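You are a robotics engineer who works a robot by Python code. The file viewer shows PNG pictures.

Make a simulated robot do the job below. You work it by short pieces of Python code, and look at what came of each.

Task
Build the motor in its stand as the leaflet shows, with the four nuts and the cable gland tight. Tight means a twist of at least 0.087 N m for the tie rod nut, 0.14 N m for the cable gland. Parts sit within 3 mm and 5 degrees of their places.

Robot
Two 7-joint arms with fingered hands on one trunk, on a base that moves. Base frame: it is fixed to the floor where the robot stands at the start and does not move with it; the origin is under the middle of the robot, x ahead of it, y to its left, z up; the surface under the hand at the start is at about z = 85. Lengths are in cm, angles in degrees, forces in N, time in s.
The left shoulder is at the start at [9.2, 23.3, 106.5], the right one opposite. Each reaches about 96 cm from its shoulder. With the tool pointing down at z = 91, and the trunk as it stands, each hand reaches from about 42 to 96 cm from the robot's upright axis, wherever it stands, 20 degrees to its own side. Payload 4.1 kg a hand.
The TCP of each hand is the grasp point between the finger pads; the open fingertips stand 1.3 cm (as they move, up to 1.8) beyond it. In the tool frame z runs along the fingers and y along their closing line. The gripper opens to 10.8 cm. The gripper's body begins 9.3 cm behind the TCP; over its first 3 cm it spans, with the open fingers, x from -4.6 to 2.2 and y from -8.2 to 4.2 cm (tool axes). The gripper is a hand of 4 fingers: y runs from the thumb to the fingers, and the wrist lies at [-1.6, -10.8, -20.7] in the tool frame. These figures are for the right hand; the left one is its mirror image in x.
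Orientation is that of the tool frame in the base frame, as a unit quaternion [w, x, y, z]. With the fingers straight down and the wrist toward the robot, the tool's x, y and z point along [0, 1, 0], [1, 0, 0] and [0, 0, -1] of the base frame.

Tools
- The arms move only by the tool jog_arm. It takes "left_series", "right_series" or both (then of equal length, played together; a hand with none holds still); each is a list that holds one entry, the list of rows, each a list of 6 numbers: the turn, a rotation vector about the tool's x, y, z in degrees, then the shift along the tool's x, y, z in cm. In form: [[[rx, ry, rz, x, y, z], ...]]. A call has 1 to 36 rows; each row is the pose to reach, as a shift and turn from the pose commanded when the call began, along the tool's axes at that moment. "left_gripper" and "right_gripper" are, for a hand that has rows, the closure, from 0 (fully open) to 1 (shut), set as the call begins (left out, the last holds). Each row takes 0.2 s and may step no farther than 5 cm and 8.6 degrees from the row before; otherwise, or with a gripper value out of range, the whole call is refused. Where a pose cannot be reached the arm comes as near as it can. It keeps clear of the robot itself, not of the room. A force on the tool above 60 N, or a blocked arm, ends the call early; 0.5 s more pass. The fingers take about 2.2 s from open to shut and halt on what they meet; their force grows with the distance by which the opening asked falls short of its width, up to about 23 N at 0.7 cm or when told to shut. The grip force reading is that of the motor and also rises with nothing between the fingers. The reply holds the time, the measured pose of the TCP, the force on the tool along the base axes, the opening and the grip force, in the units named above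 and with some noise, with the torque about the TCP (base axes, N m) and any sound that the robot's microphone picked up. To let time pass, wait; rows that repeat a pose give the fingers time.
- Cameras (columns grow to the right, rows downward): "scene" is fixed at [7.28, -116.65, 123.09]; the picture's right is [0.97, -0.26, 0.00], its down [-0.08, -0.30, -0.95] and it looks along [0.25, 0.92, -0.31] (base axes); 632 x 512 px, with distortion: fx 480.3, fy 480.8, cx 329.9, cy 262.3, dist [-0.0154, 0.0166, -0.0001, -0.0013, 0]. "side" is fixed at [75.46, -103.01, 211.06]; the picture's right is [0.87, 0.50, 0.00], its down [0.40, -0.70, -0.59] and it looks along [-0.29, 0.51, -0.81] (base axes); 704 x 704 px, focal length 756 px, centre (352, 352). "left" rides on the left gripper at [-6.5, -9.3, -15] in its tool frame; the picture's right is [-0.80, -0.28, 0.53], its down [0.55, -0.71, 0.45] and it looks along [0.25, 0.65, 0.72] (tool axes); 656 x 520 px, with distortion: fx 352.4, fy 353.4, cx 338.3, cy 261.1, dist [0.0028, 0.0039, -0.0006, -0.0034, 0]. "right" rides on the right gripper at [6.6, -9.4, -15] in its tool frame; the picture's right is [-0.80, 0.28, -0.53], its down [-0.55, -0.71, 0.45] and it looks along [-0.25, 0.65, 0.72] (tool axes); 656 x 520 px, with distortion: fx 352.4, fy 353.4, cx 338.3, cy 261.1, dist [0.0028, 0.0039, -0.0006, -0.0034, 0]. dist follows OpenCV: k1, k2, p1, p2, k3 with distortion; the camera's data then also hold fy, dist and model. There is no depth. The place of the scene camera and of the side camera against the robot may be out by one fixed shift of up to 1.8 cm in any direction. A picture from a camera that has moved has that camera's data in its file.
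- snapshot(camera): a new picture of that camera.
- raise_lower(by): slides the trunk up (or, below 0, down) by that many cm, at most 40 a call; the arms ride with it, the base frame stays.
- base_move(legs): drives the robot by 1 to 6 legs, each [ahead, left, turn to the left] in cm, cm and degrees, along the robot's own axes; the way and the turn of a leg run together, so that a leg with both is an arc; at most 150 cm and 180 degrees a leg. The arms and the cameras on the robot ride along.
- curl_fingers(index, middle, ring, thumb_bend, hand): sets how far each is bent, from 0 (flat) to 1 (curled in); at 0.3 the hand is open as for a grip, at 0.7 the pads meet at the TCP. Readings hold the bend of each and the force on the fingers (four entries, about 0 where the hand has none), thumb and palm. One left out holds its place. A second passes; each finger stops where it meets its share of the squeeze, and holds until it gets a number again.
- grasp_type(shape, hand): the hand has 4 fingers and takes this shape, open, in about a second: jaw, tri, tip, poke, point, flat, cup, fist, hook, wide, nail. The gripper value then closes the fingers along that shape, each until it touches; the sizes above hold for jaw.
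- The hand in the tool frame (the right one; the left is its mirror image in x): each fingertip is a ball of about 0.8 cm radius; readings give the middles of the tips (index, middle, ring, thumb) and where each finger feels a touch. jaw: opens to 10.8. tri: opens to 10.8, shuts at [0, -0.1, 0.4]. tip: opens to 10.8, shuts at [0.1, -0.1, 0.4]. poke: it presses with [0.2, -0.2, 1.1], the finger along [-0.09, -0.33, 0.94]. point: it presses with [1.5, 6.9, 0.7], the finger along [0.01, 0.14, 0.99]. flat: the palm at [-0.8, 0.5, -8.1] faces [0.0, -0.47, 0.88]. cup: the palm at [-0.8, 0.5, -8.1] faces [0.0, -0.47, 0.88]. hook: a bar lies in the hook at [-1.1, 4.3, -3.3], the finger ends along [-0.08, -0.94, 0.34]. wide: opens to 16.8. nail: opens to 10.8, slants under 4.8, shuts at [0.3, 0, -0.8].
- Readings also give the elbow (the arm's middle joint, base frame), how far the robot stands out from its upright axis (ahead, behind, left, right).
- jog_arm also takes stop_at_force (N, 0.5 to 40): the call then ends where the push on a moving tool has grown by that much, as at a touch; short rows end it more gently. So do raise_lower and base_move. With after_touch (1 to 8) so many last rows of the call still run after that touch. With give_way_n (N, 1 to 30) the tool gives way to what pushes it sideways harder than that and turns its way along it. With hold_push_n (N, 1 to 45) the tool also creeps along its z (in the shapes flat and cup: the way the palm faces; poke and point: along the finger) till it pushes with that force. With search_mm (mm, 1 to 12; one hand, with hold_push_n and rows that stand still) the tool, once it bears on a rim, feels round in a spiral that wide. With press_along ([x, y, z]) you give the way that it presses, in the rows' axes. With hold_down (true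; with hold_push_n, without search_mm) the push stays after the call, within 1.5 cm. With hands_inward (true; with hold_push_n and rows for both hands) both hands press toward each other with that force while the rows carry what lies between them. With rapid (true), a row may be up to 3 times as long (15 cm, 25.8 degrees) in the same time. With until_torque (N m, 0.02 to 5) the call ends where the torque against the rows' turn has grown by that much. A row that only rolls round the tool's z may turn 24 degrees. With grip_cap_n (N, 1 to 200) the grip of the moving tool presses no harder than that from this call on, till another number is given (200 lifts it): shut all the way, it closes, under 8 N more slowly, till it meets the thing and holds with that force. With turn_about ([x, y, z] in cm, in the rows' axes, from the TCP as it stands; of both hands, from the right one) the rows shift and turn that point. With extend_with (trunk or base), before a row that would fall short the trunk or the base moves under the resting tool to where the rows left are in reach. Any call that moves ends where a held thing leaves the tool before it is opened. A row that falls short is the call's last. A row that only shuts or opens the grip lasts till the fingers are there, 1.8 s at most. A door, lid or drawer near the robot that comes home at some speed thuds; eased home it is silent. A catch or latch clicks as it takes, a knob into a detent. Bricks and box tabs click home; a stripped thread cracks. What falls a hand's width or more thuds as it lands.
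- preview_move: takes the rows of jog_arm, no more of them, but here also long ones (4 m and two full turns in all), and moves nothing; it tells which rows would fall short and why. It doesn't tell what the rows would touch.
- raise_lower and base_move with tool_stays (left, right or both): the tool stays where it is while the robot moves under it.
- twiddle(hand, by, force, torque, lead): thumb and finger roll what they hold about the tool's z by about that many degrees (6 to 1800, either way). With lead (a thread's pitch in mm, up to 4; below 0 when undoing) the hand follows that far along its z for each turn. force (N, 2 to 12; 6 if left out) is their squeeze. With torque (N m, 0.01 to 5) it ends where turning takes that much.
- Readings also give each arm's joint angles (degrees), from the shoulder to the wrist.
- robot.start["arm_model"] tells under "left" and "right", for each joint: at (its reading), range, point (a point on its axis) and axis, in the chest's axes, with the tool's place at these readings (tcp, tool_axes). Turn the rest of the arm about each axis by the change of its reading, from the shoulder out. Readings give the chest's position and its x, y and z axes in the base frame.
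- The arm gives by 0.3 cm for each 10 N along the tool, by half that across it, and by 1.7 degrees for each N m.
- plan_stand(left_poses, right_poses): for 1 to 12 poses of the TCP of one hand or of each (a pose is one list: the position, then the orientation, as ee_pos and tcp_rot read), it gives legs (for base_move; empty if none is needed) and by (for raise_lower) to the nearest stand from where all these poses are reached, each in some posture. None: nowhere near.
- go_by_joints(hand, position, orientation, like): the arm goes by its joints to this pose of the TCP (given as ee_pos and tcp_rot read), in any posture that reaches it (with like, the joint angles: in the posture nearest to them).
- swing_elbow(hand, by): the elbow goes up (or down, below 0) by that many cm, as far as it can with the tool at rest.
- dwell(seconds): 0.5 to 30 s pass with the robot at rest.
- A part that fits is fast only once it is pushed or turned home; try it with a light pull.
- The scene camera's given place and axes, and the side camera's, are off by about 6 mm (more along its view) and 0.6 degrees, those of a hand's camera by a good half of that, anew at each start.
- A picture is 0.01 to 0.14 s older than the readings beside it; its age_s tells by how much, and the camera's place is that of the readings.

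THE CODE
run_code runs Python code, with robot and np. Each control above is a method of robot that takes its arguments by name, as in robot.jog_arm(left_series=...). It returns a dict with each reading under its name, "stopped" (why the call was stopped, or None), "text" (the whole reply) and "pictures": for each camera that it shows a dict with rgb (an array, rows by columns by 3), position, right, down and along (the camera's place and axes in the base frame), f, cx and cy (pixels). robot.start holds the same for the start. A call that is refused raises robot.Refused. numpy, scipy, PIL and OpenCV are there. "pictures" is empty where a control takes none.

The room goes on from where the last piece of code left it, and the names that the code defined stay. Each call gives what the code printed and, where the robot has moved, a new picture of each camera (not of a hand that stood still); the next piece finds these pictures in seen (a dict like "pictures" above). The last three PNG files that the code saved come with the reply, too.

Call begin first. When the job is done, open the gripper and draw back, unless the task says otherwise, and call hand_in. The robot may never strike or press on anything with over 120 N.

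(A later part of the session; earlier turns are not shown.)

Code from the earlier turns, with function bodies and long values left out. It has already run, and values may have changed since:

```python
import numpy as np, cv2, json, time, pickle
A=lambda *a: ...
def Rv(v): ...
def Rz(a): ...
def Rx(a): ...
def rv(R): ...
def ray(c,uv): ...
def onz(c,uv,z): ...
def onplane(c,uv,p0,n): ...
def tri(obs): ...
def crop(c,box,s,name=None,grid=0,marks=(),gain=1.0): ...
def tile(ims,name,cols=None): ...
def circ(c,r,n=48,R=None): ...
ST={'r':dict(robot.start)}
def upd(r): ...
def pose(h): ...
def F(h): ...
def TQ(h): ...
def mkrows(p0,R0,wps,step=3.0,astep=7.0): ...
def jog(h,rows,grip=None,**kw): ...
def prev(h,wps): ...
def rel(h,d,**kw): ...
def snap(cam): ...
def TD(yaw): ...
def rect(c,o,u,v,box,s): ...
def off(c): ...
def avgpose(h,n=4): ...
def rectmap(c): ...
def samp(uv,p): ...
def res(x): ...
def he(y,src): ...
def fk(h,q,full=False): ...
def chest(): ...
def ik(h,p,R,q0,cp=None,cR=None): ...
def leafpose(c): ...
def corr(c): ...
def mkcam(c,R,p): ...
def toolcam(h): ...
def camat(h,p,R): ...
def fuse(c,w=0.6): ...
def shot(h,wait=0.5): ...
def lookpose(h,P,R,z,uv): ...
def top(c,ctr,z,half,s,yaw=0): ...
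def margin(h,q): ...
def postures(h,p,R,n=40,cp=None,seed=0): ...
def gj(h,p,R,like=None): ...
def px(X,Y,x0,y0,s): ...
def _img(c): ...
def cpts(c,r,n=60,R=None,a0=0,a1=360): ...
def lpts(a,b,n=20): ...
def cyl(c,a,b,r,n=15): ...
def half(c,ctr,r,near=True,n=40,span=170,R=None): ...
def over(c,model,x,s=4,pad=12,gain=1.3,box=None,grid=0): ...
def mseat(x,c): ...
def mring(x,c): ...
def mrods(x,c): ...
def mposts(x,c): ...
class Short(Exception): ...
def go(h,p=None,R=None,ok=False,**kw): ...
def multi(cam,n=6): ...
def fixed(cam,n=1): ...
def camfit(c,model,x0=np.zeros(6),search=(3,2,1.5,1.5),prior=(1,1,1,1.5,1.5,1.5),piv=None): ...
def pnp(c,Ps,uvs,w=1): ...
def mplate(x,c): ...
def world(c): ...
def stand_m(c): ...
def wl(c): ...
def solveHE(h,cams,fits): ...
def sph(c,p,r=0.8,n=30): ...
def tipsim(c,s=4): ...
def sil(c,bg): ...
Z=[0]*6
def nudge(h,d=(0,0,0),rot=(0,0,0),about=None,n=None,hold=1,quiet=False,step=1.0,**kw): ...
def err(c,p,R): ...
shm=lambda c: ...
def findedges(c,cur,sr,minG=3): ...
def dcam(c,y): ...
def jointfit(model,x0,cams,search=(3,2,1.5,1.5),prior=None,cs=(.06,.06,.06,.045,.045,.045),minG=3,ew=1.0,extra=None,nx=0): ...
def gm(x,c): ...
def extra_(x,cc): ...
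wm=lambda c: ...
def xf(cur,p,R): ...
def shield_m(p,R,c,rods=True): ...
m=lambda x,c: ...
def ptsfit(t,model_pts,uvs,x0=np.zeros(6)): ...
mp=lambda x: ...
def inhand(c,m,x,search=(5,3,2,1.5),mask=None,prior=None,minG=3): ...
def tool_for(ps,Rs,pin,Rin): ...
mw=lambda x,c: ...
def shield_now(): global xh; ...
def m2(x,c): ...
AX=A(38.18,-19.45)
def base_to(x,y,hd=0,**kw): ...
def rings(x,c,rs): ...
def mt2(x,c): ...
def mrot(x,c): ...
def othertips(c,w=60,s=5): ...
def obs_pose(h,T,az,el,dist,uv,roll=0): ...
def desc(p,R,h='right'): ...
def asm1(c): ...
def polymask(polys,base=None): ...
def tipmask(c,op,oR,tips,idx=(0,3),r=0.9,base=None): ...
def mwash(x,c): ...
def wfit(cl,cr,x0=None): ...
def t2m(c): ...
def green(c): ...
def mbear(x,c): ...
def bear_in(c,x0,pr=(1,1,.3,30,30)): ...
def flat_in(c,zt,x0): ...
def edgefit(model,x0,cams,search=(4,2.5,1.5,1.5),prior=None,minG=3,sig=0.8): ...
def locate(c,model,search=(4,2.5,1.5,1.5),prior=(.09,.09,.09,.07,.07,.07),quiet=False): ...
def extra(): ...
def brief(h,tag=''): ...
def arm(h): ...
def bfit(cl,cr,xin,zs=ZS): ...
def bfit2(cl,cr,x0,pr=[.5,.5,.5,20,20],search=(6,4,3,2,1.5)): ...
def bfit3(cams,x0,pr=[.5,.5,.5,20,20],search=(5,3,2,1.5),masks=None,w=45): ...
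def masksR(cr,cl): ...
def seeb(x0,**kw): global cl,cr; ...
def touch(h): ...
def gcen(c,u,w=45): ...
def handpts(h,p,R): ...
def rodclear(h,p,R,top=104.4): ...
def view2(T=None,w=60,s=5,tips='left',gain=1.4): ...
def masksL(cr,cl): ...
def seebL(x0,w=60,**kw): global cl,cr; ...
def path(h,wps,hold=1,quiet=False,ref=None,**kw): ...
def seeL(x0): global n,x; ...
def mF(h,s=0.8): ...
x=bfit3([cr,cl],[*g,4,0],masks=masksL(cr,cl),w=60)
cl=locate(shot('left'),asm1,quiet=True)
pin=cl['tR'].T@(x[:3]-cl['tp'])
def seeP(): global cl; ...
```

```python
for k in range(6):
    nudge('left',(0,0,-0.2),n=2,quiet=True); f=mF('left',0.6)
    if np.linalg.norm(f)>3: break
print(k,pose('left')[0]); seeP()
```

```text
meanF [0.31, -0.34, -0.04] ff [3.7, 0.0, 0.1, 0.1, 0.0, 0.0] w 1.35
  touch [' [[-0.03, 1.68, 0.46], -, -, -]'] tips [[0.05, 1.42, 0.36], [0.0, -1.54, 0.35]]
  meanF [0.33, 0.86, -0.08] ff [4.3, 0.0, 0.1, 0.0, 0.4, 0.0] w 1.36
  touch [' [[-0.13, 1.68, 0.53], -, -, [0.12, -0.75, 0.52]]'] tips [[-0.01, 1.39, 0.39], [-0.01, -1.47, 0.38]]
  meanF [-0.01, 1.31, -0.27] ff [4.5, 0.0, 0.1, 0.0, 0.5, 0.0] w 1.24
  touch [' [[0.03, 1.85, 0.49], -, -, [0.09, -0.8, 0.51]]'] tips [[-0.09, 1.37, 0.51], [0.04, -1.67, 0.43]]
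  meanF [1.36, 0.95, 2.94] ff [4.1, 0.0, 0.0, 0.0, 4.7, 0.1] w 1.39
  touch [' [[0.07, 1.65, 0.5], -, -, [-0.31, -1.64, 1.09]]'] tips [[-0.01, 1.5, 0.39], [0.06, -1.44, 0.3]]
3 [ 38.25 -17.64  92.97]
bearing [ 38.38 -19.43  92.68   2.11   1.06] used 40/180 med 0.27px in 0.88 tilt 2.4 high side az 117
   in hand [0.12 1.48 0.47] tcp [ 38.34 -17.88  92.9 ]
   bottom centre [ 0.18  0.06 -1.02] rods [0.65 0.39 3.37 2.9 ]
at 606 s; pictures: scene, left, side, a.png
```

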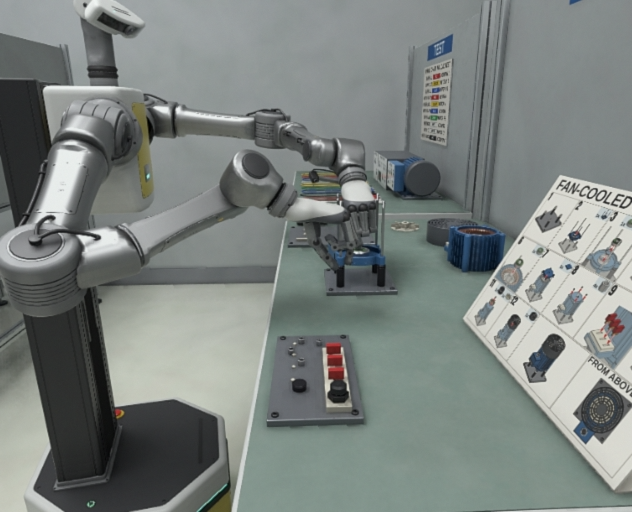

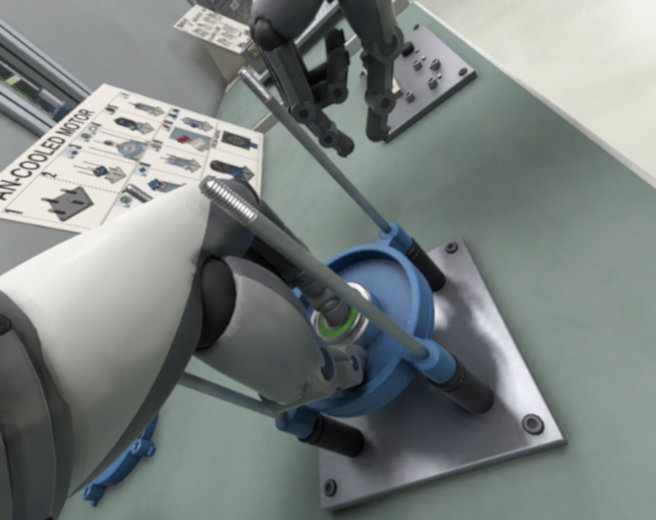

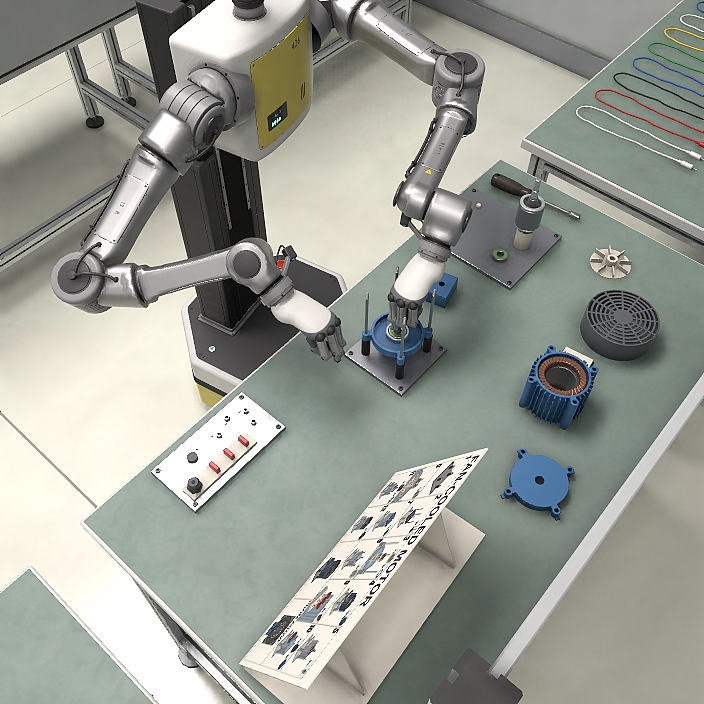

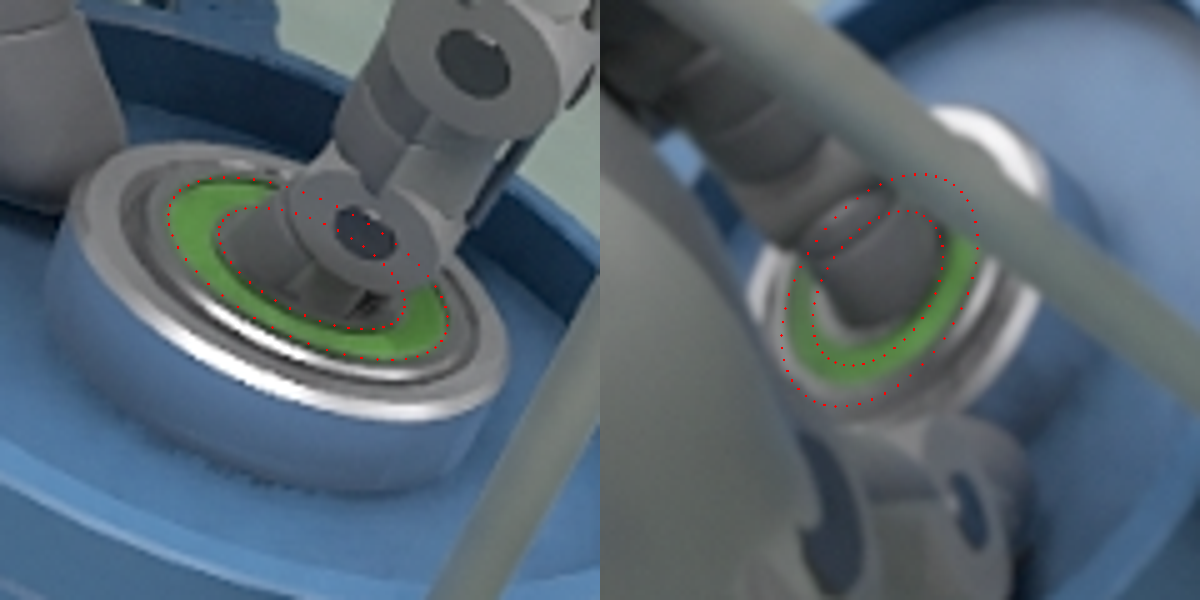

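```python
p,R=cl['tp'],cl['tR']; piv=p+R@A(0,1.5,0.45); print(piv)
for tl in (0,5,10,15,20):
  for yw in (0,4,8,12):
    Q=Rz(yw)@Rx(tl); print(tl,yw,rodclear('left',Q@(p-piv)+piv+A(0,0,-0.3),Q@R),end=' | ')
  print()
```

```text
[ 38.26 -19.44  92.7 ]
0 0 [0.65 0.39 3.37 2.9 ] | 0 4 [0.86 0.05 3.46 3.03] | 0 8 [ 1.07 -0.29  3.57  3.03] | 0 12 [ 1.27 -0.28  3.63  3.04] | 
5 0 [0.43 0.48 3.24 2.52] | 5 4 [0.71 0.2  3.32 2.63] | 5 8 [ 1.05 -0.15  3.32  2.7 ] | 5 12 [ 1.23 -0.28  3.32  2.7 ] | 
10 0 [0.27 0.62 2.92 2.16] | 10 4 [0.57 0.3  2.98 2.26] | 10 8 [0.84 0.06 3.01 2.34] | 10 12 [ 1.04 -0.12  3.02  2.34] | 
15 0 [0.39 0.9  2.61 1.44] | 15 4 [0.49 0.7  2.67 1.55] | 15 8 [0.68 0.55 2.73 1.67] | 15 12 [0.88 0.42 2.77 1.77] | 
20 0 [0.65 1.31 2.33 0.72] | 20 4 [0.86 1.21 2.42 0.79] | 20 8 [0.95 1.08 2.51 0.92] | 20 12 [1.   0.83 2.61 1.02] |
at 606 s; pictures: none, as the robot has not moved
```

```python
pm=pose('left')[0]-cl['tp']
nudge('left',(0,0.03,0),(7,0,2),about=piv+pm,n=6,stop_at_force=8); mF('left',0.6)
for k in range(4):
    nudge('left',(0,0,-0.12),n=1,quiet=True); f=mF('left',0.6)
    if np.linalg.norm(f)>4: break
print(k,pose('left')[0]); seeL([*AX,92.6,0,0])
```

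```text
[l] t=608 p=[ 38.14 -17.79  93.06] yaw=-92.0 tilt=4.1 F=[-0.8 -0.1 -0.6] T=[ 0.04 -0.02  0.  ] w=1.64 g=0.1 ff=[4.4, 0.1, 0.0, 0.0, 0.3, 0.1]  
  meanF [-0.59, 0.66, -0.38] ff [4.3, 0.0, 0.0, 0.1, 0.3, 0.0] w 1.47
  touch [' [[0.11, 1.7, 0.46], -, -, -]'] tips [[-0.13, 1.4, 0.54], [0.05, -1.65, 0.31]]
  meanF [0.96, 0.99, 0.73] ff [4.6, 0.0, 0.0, 0.0, 0.0, 0.0] w 1.63
  touch [' [[-0.03, 1.86, 0.49], -, -, -]'] tips [[0.01, 1.51, 0.39], [0.05, -1.65, 0.31]]
  meanF [0.42, 1.17, 1.41] ff [6.1, 0.0, 0.0, 0.1, 0.2, 0.0] w 1.64
  touch [' [[-0.17, 1.72, 0.31], -, -, -]'] tips [[-0.13, 1.4, 0.4], [0.05, -1.65, 0.31]]
  meanF [1.5, 0.89, 4.27] ff [8.2, 0.0, 0.0, 0.0, 0.0, 0.0] w 1.58
  touch [' [[-0.28, 1.77, 0.32], -, -, -]'] tips [[-0.13, 1.4, 0.4], [0.05, -1.65, 0.31]]
2 [ 38.26 -17.9   92.73]
bearing [ 38.23 -19.49  92.61  -0.59  -0.32] used 44/180 med 0.19px in 0.77 tilt 0.7 high side az -61
   in hand [-0.04  1.58  0.19] tcp [ 38.32 -17.91  92.72]
   bottom centre [ 0.06 -0.06 -1.09] rods [0.52 0.43 3.19 2.44]
at 614 s; pictures: scene, left, side, a.png
```

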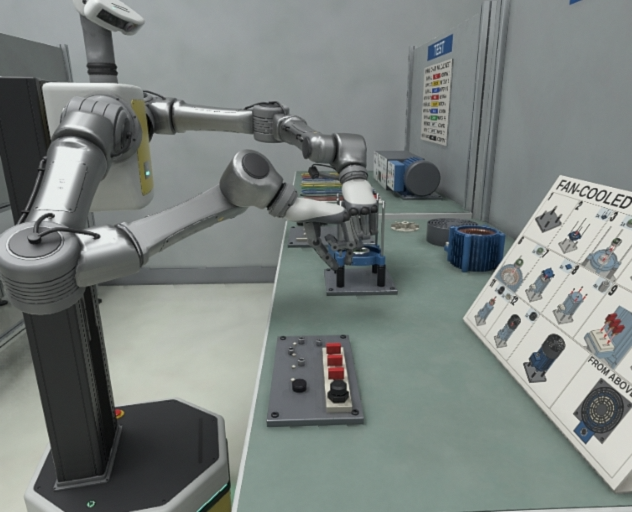

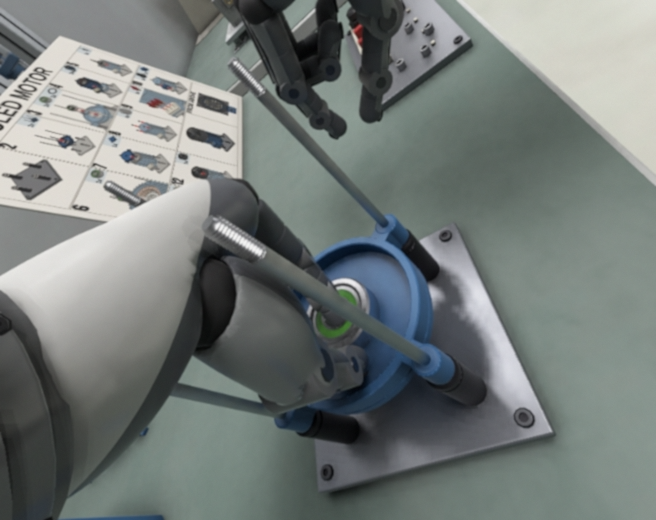

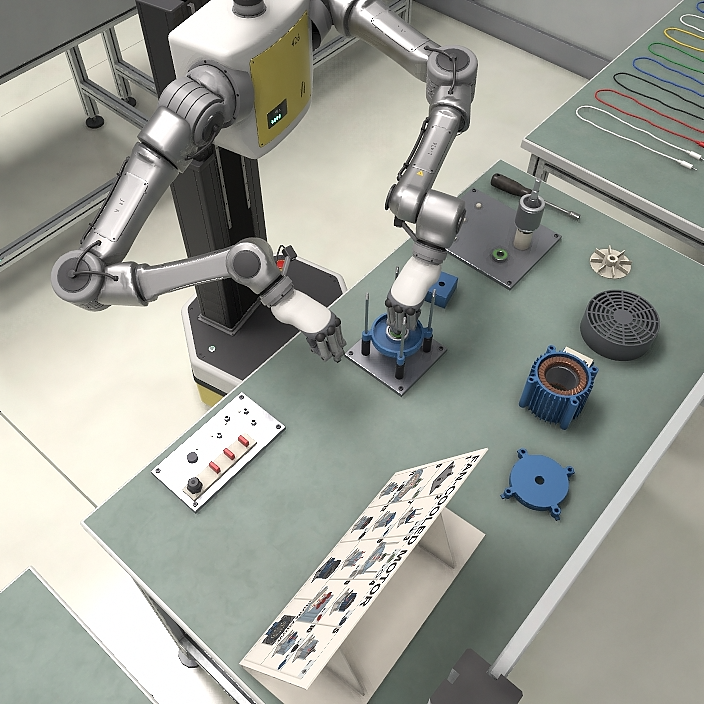

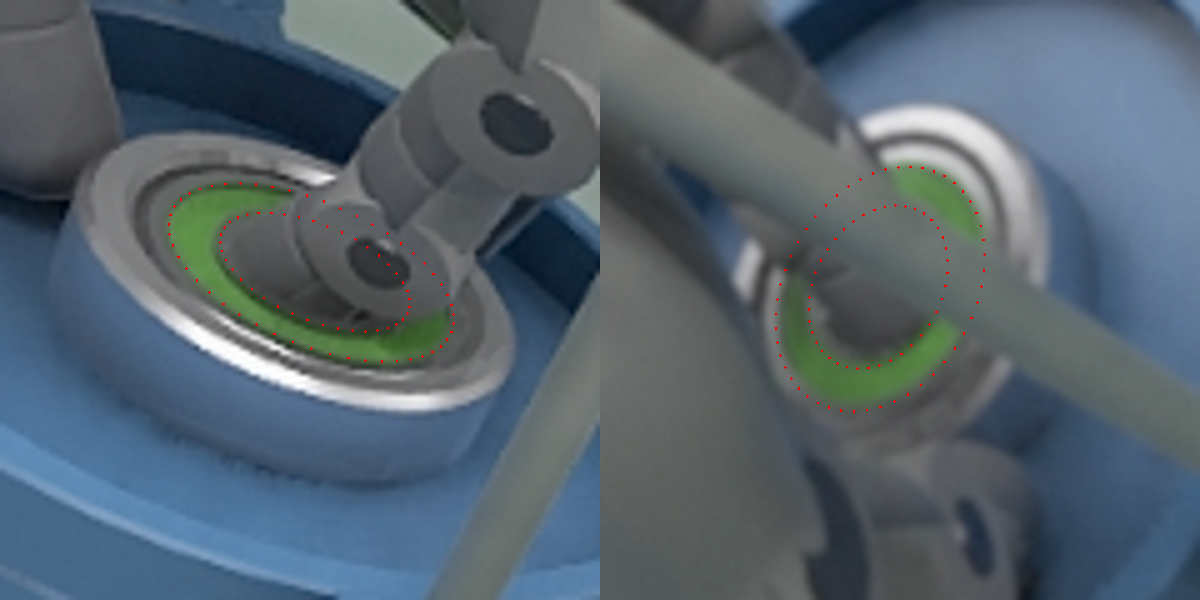

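```python
nudge('left',(0,0,0.25),n=2,quiet=True); mF('left',0.6)
nudge('left',(0,-0.03,0.35),n=3,quiet=True); mF('left',0.6)
seeL([*AX,92.85,0,0])
```

```text
meanF [1.58, 2.13, 0.4] ff [6.4, 0.1, 0.1, 0.0, 0.1, 0.1] w 1.44
  touch [' [[-0.2, 1.83, 0.36], -, -, -]'] tips [[0.01, 1.47, 0.52], [0.05, -1.65, 0.31]]
  meanF [-1.09, 1.61, -1.18] ff [5.2, 0.1, 0.0, 0.0, 0.0, 0.0] w 1.6
  touch [' [[0.03, 1.77, 0.42], -, -, -]'] tips [[-0.12, 1.35, 0.37], [0.05, -1.65, 0.31]]
bearing [ 38.24 -19.53  92.94   2.65  -2.92] used 47/180 med 0.16px in 0.77 tilt 3.9 high side az 42
   in hand [-0.02  1.57  0.29] tcp [ 38.31 -17.95  93.16]
   bottom centre [ 0.12 -0.03 -0.75] rods [0.53 0.42 3.14 2.39]
at 617 s; pictures: scene, left, side, a.png
```

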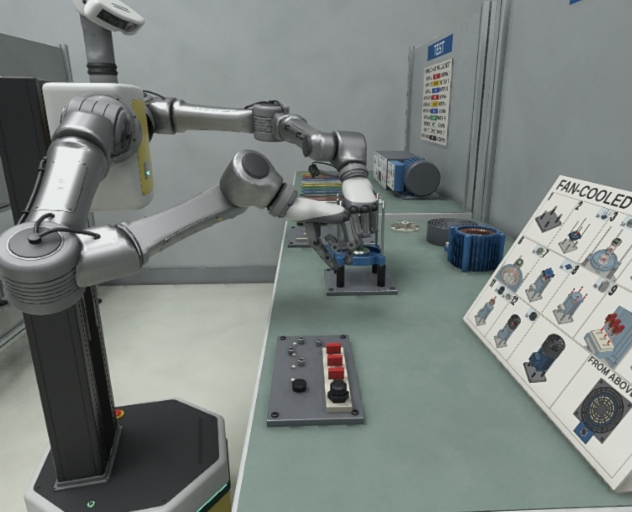

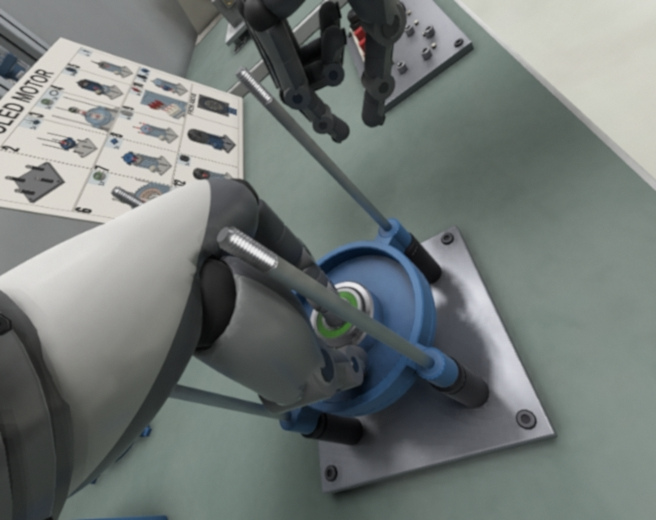

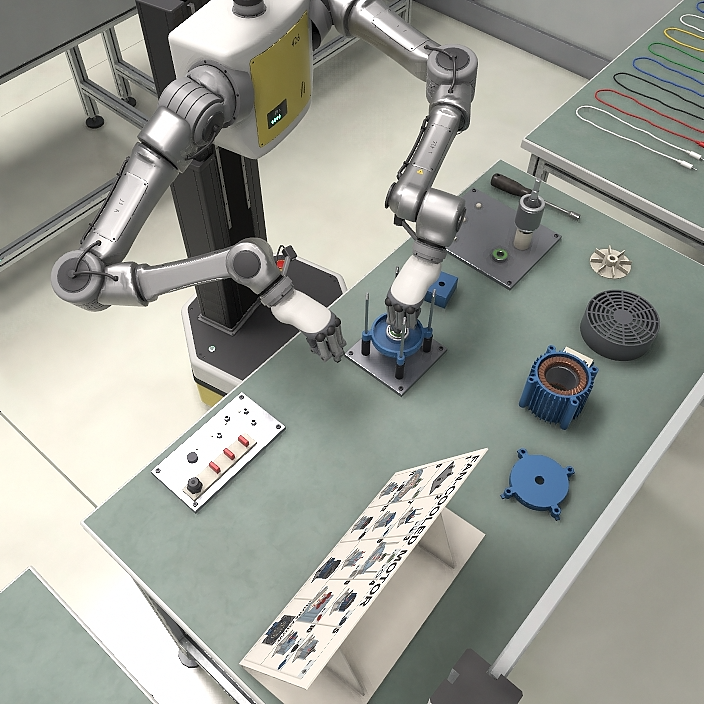

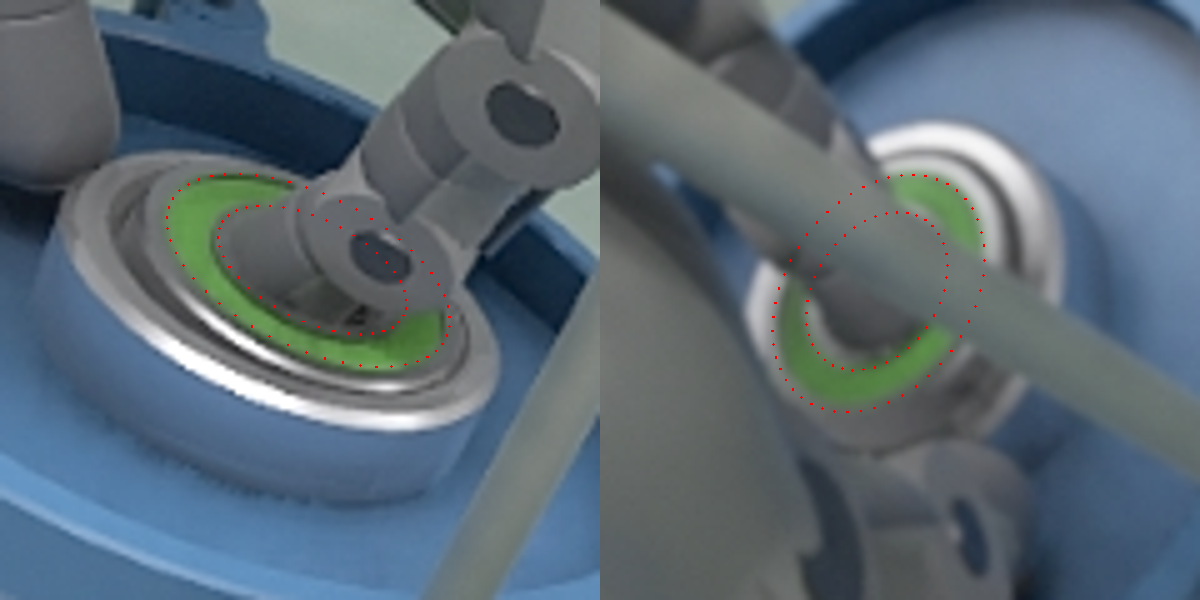

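```python
nudge('left',(0,0.05,-0.36),n=3,quiet=True); mF('left',0.6)
p,R=pose('left'); piv=p+R@A(0,2.2,0.05)
nudge('left',(0,0.05,0.0),(6,0,1),about=piv,n=4,stop_at_force=8); mF('left',0.6)
nudge('left',(0,0.05,0.0),(6,0,1),about=piv,n=4,stop_at_force=8); mF('left',0.6)
seeL([*AX,92.7,0,0])
```

```text
meanF [0.51, 0.88, 0.43] ff [4.3, 0.0, 0.0, 0.0, 0.1, 0.0] w 1.6
  touch [' [[-0.03, 1.83, 0.45], -, -, -]'] tips [[0.05, 1.42, 0.45], [0.05, -1.65, 0.31]]
[l] t=620 p=[ 38.11 -17.84  93.1 ] yaw=-91.3 tilt=4.6 F=[0.9 0.  0. ] T=[ 0.   -0.02  0.01] w=1.59 g=0.1 ff=[3.4, 0.0, 0.0, 0.0, 0.0, 0.1]  
  meanF [1.26, 0.68, 0.13] ff [3.1, 0.0, 0.0, 0.0, 0.0, 0.0] w 1.51
  touch [' [[-0.38, 1.62, 0.48], -, -, -]'] tips [[0.0, 1.49, 0.51], [0.05, -1.65, 0.31]]
[l] t=622 p=[ 38.11 -17.79  93.39] yaw=-90.1 tilt=9.7 F=[ 2.  -1.1  1.2] T=[-0.03  0.   -0.01] w=1.68 g=0.0 ff=[2.8, 0.0, 0.0, 0.0, 0.0, 0.0]  
  meanF [1.28, -1.6, 0.08] ff [3.1, 0.1, 0.0, 0.0, 0.1, 0.0] w 1.68
  touch [' [[-0.3, 1.42, 0.49], -, -, -]'] tips [[-0.07, 1.48, 0.35], [0.05, -1.65, 0.31]]
bearing [ 38.18 -19.42  92.57   1.32   0.92] used 64/180 med 0.29px in 0.67 tilt 1.6 high side az 125
   in hand [-0.01  1.63  0.56] tcp [ 38.17 -17.9   93.38]
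   bottom centre [-0.02  0.05 -1.13] rods [1.15 0.9  2.37 1.13]
at 623 s; pictures: scene, left, side, a.png
```

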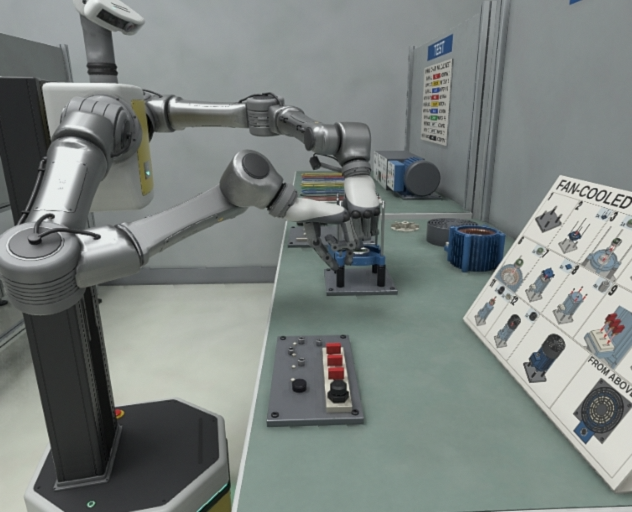

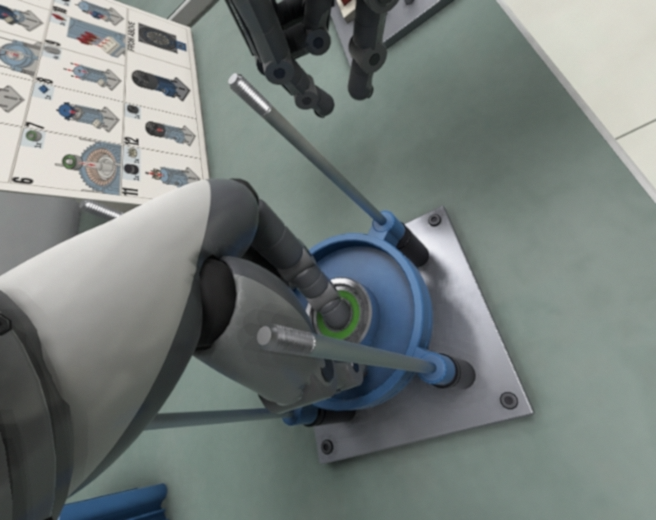

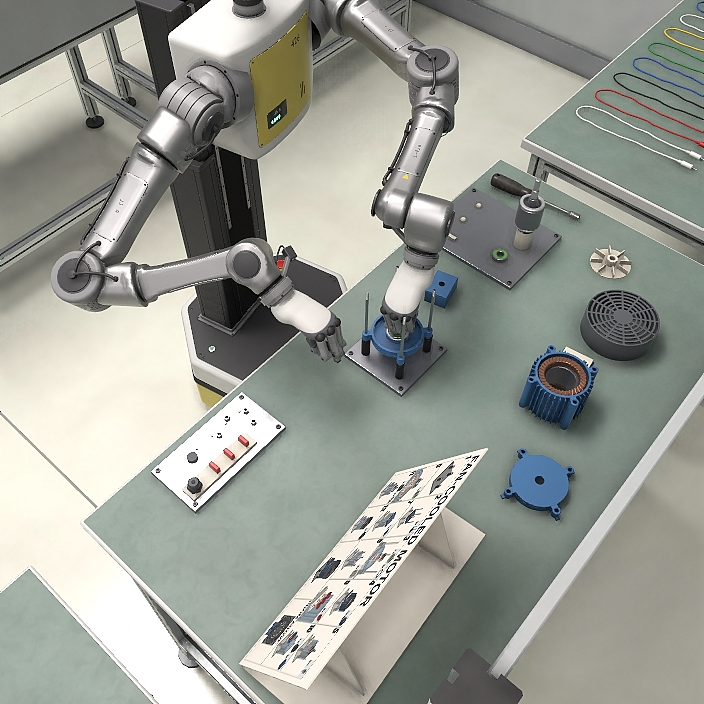

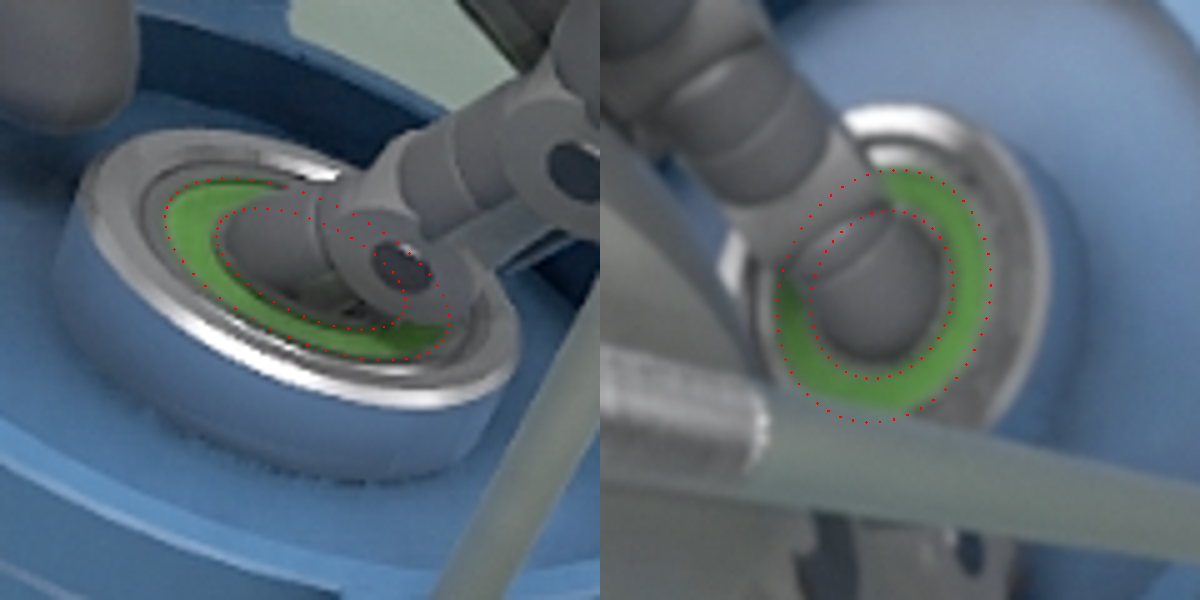

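```python
p,R=pose('left'); piv=p+R@A(0,0.8,0.6)
nudge('left',(0.04,-0.05,0.03),(-10,0,-1.5),about=piv,n=6,stop_at_force=8); mF('left',0.6)
p,R=pose('left'); piv=p+R@A(0,2.3,0.6)
nudge('left',(0,0.0,0.03),(10,0,1.5),about=piv,n=6,stop_at_force=8); mF('left',0.6)
seeL([*AX,92.7,0,0])
```

```text
[l] t=625 p=[ 38.13 -17.7   93.29] yaw=-91.7 tilt=2.6 F=[ 0.3  0.2 -0.4] T=[0.01 0.02 0.  ] w=1.71 g=0.0 ff=[0.6, 0.0, 0.1, 0.1, 0.0, 0.0]  
  meanF [0.07, 0.15, 0.19] ff [1.2, 0.0, 0.0, 0.0, 0.0, 0.1] w 1.37
  touch [' [[-0.25, 1.42, 0.72], -, -, -]'] tips [[-0.08, 1.42, 0.47], [0.05, -1.65, 0.31]]
[l] t=628 p=[ 38.07 -17.86  93.68] yaw=-90.1 tilt=9.7 F=[ 0.1  0.5 -0.8] T=[ 0.02  0.01 -0.01] w=1.83 g=0.0 ff=[0.1, 0.1, 0.1, 0.0, 0.0, 0.0]  
  meanF [-0.01, -0.13, -0.03] ff [0.1, 0.1, 0.0, 0.0, 0.1, 0.1] w 1.6
  touch [] tips [[-0.11, 1.5, 0.4], [-0.01, -1.73, 0.44]]
bearing [ 38.16 -19.43  92.58   1.17   0.81] used 81/180 med 0.25px in 0.73 tilt 1.4 high side az 125
   in hand [-0.07  1.66  0.88] tcp [ 38.19 -17.93  93.72]
   bottom centre [-0.04  0.05 -1.12] rods [1.46 0.93 2.39 1.1 ]
at 629 s; pictures: scene, left, side, a.png
```

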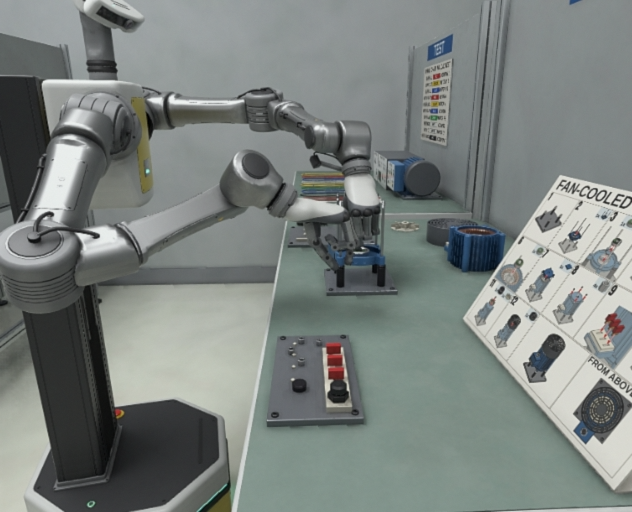

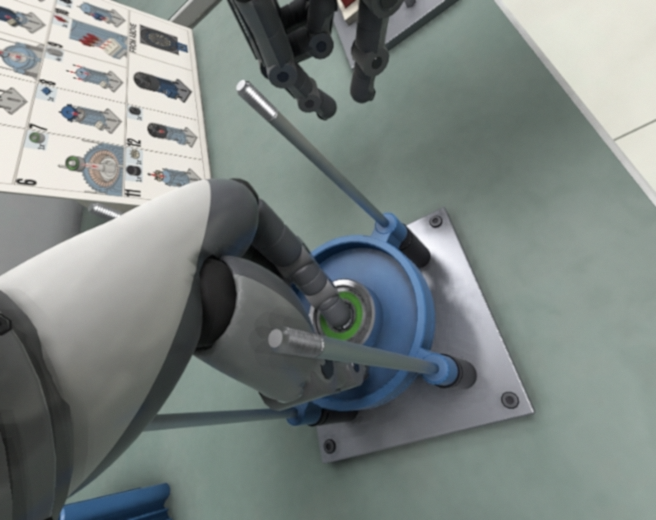

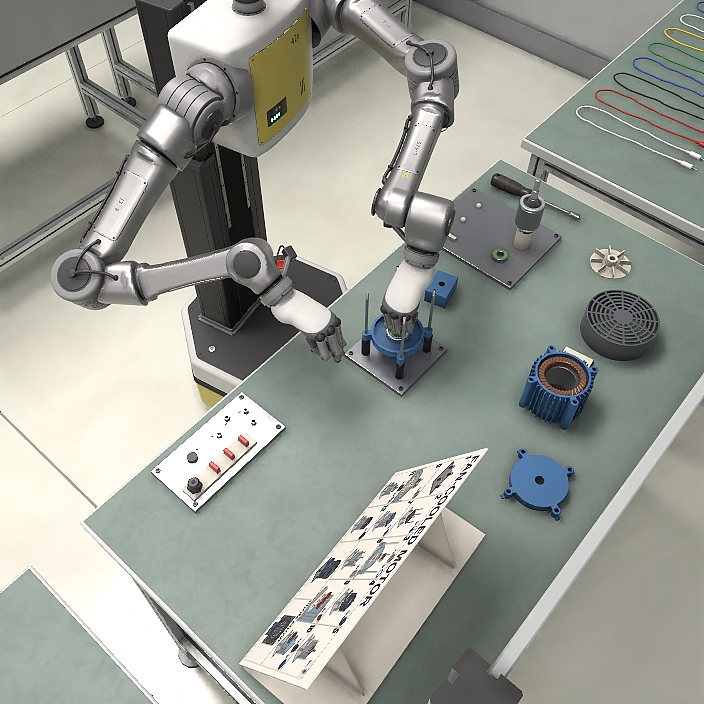

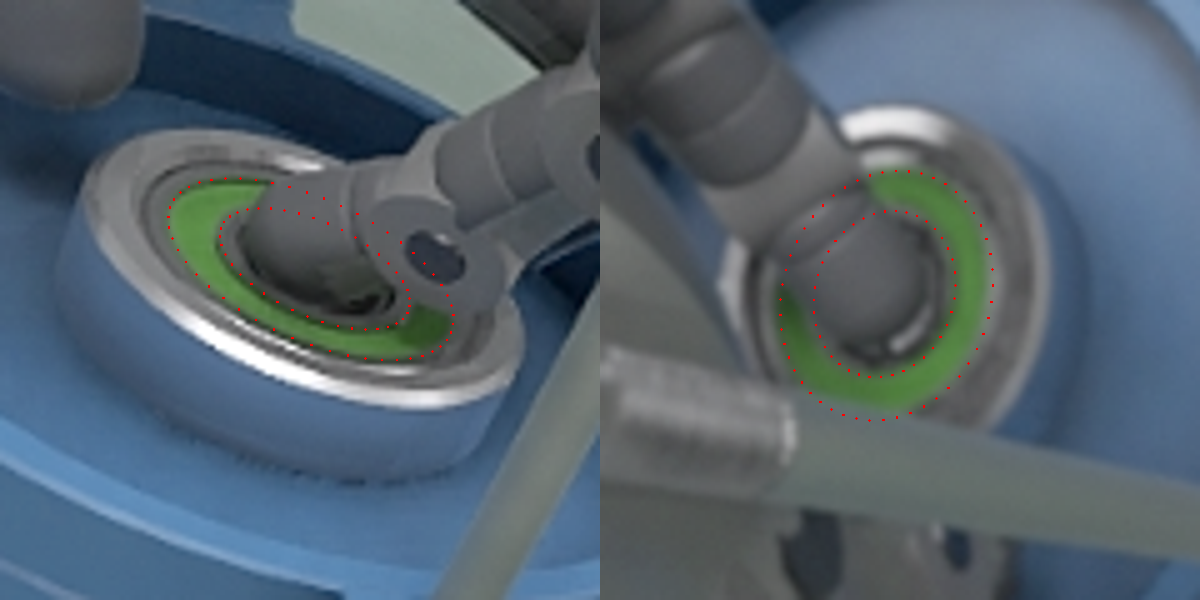

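```python
nudge('left',(0,-0.3,1.2),n=4,stop_at_force=6)
pc=A(*AX,95.0); Rc=TD(-80.4); p,R=pose('left')
for f in (0,.25,.5,.75,1): print(rodclear('left',p+(pc-p)*f,R@Rv(rv(R.T@Rc)*f)))
go('left',pc,Rc,step=0.5,astep=3,grip=0.92,stop_at_force=6)
cl=locate(shot('left'),asm1); dp,dr=err(cl,A(*AX,94.3),Rc); nudge('left',dp,dr); print(A(ST['r']['left_fingertips'])[[0,3]])
r=jog('left',[Z]*8,hold_push_n=12); brief('left'); mF('left',0.6)
seeL([*AX,92.6,0,0])
```

```text
[l] t=630 p=[ 38.08 -18.14  94.8 ] yaw=-90.3 tilt=9.5 F=[ 0.2 -0.3 -0.1] T=[-0.01  0.01  0.01] w=1.59 g=0.2 ff=[0.0, 0.0, 0.0, 0.0, 0.1, 0.0]  
[2.03 0.97 2.21 0.97]
[1.96 1.01 2.39 0.98]
[1.92 1.03 2.56 1.04]
[1.89 1.03 2.73 1.09]
[1.87 0.96 2.9  0.98]
[l] t=632 p=[ 38.16 -19.4   95.22] yaw=-80.4 tilt=0.5 F=[ 0.  -0.3 -0.1] T=[0.02 0.01 0.01] w=0.9 g=0.1 ff=[0.0, 0.0, 0.1, 0.0, 0.1, 0.1]  
  locate l [-0.13 -0.04  0.02 -0.13  0.12  0.11] used 265/450 med 0.36px in 0.62
[l] t=633 p=[ 38.07 -19.23  94.29] yaw=-80.5 tilt=0.4 F=[-0.8 -0.2 -0.1] T=[-0.03 -0.01  0.03] w=0.9 g=0.0 ff=[0.1, 0.1, 0.0, 0.0, 0.0, 0.1]  
[[-0.09  1.14  0.46]
 [ 0.03 -1.28  0.28]]
[l] t=634 p=[ 38.04 -19.52  94.15] yaw=-80.5 tilt=0.4 F=[-0.1  1.1 12.8] T=[0.23 0.09 0.04] w=0.81 g=0.0 ff=[0.7, 0.1, 0.1, 0.0, 12.3, 0.1]  
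  meanF [-1.11, 1.38, 11.98] ff [2.4, 0.0, 0.1, 0.0, 9.2, 0.0] w 1.08
  touch [' [[-0.2, 1.41, 1.25], -, -, [-0.38, -1.71, 1.39]]'] tips [[-0.12, 1.13, 0.37], [-0.05, -1.34, 0.24]]
bearing [ 38.21 -19.48  92.57  -3.37  -0.87] used 78/180 med 0.19px in 0.78 tilt 3.5 high side az -76
   in hand [ 0.06 -0.15  1.35] tcp [ 38.17 -19.63  93.92]
   bottom centre [ 0.05 -0.09 -1.13] rods [1.12 0.99 2.82 0.86]
at 636 s; pictures: scene, left, side, a.png
```

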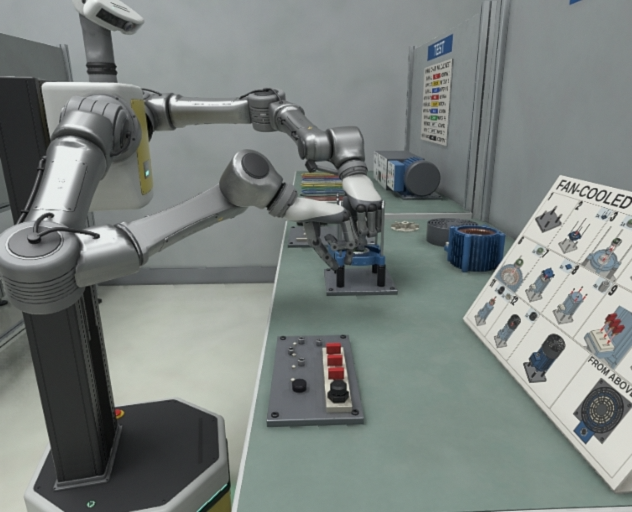

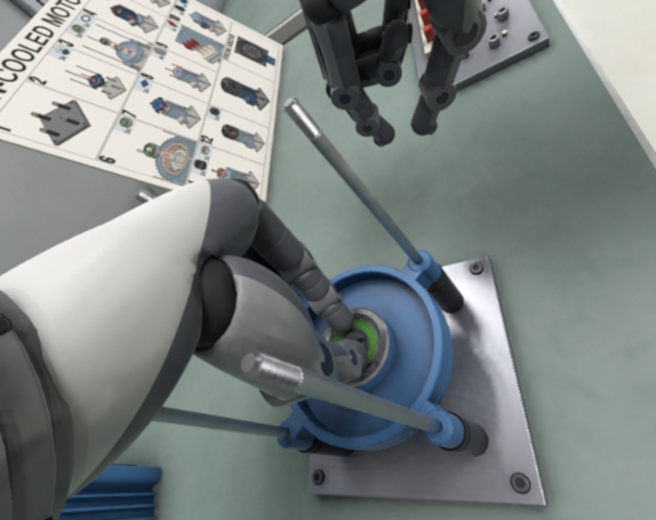

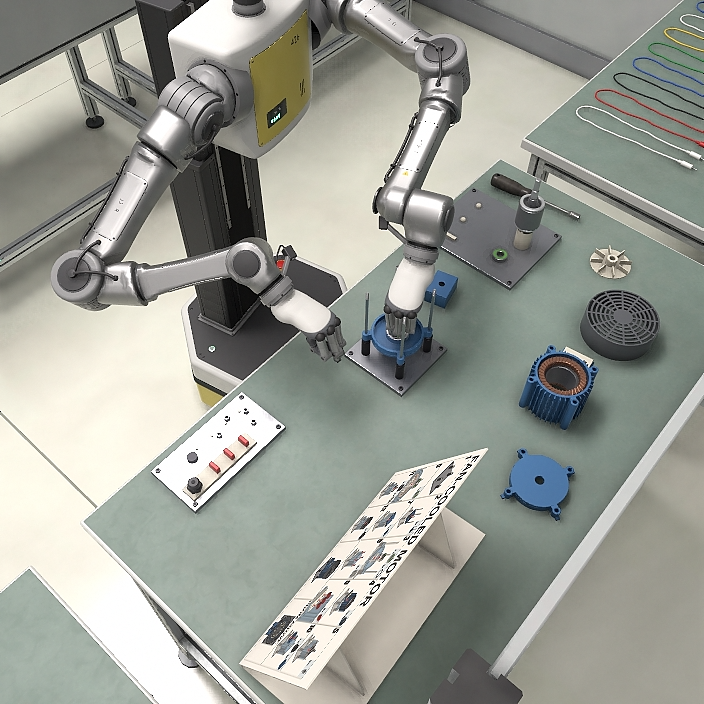

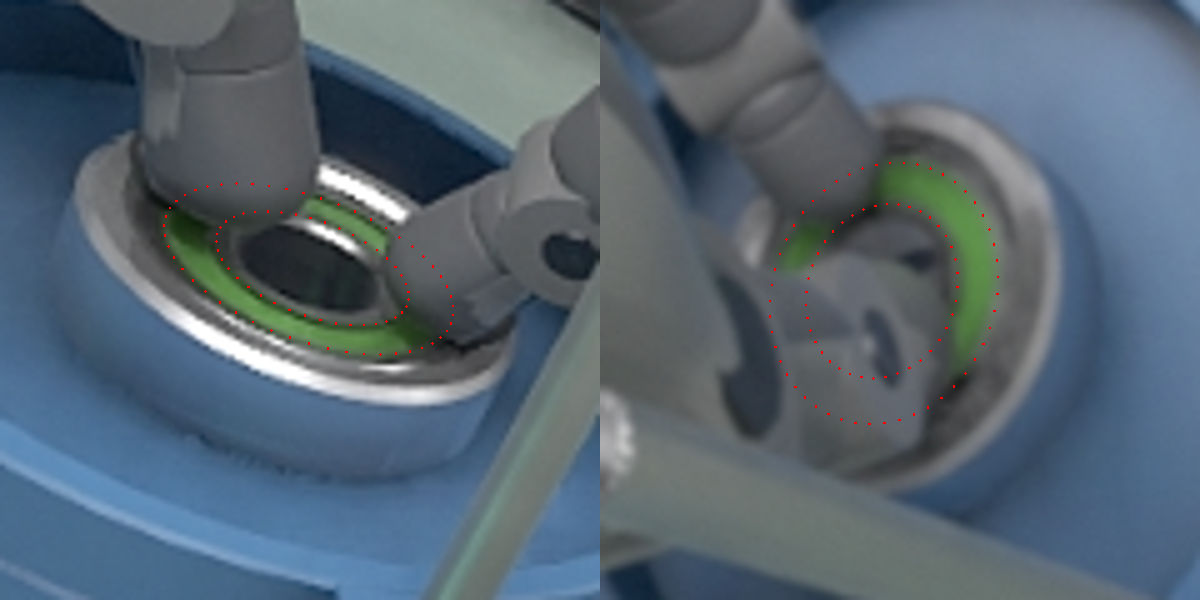

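```python
nudge('left',(0,0.1,2.2),n=5); seeL([*AX,92.6,0,0])
```

```text
[l] t=637 p=[ 38.11 -19.32  94.19] yaw=-80.5 tilt=0.5 F=[ 0.3 -0.2 -0.2] T=[-0.03  0.   -0.01] w=0.97 g=0.0 ff=[0.1, 0.1, 0.0, 0.0, 0.1, 0.1] STOP:stopped in row 4 (left hand): the held thing left the tool 
bearing [ 38.18 -19.43  92.59  -0.75  -0.53] used 98/180 med 0.26px in 0.72 tilt 0.9 high side az -55
   in hand [-0.02 -0.02  1.55] tcp [ 38.2  -19.44  94.14]
   bottom centre [ 0.01  0.   -1.1 ] rods [1.07 0.95 2.91 1.  ]
at 637 s; pictures: scene, side, a.png
```

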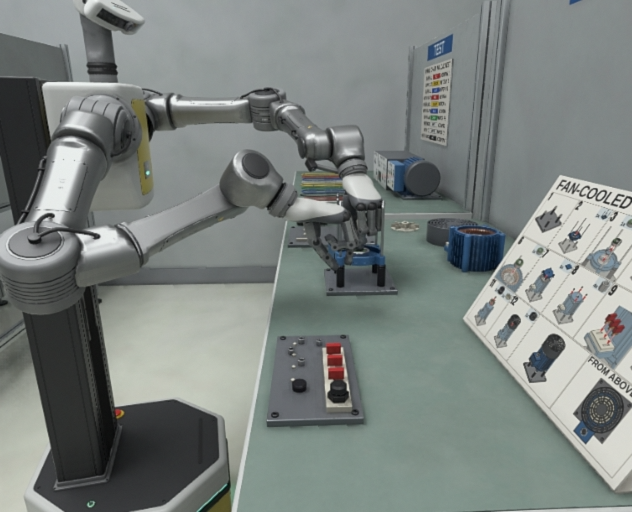

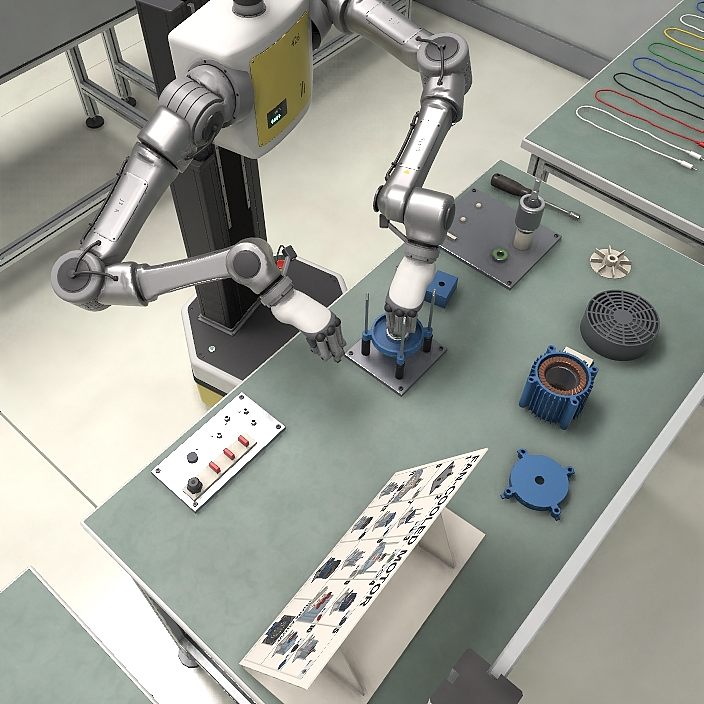

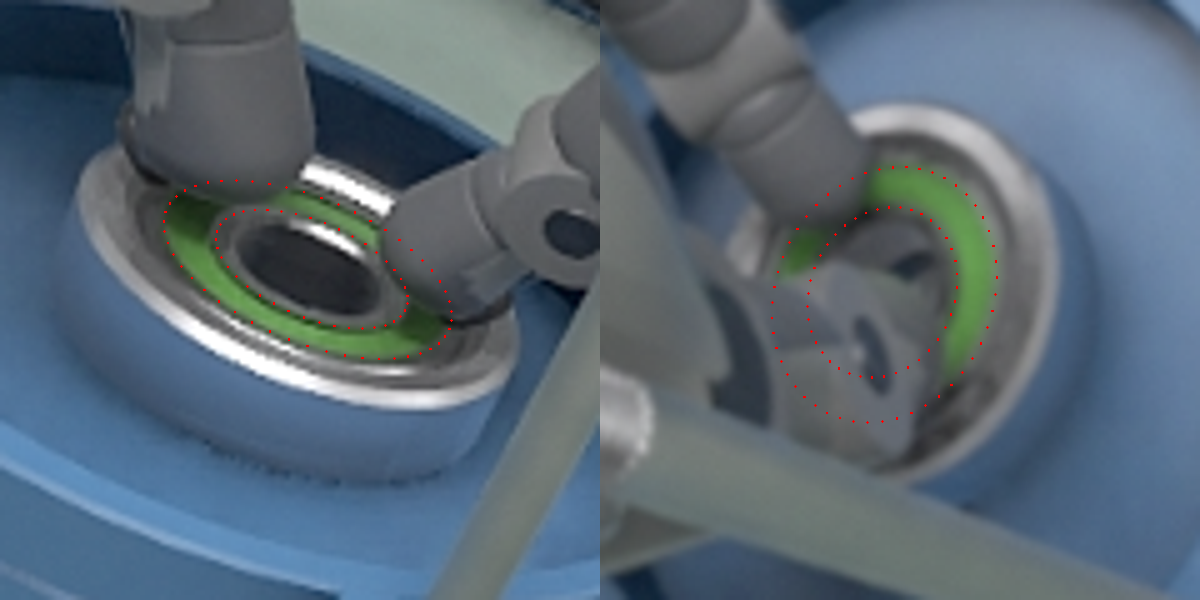

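```python
go('left',A(*AX,112),Rc,step=2.5); arm('left')
p,R=pose('right'); go('right',p+A(-1,-1,16),R,step=2.5); arm('right')
import os; print(sorted(os.listdir('/workdir/runs/start0/pics'))[-5:], len(os.listdir('/workdir/runs/start0/pics')))
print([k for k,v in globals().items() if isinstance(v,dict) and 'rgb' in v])
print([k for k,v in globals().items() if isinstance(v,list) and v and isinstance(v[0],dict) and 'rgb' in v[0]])
```

```text
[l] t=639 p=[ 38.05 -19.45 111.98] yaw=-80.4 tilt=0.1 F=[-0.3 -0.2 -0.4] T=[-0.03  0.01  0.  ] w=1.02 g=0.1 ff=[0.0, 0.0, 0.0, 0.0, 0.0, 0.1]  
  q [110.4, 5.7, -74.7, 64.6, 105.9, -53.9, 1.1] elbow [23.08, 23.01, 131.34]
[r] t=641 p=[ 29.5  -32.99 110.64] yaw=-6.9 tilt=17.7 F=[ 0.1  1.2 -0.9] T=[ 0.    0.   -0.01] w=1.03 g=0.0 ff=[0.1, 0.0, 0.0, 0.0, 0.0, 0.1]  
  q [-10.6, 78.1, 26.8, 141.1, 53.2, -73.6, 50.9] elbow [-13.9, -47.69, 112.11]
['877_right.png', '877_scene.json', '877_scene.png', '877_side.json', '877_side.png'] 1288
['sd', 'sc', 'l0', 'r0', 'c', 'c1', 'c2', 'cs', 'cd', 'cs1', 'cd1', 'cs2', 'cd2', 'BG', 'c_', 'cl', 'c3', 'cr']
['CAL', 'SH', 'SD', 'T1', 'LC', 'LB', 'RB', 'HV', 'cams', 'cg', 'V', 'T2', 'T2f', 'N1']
at 641 s; pictures: scene, right, left, side
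```

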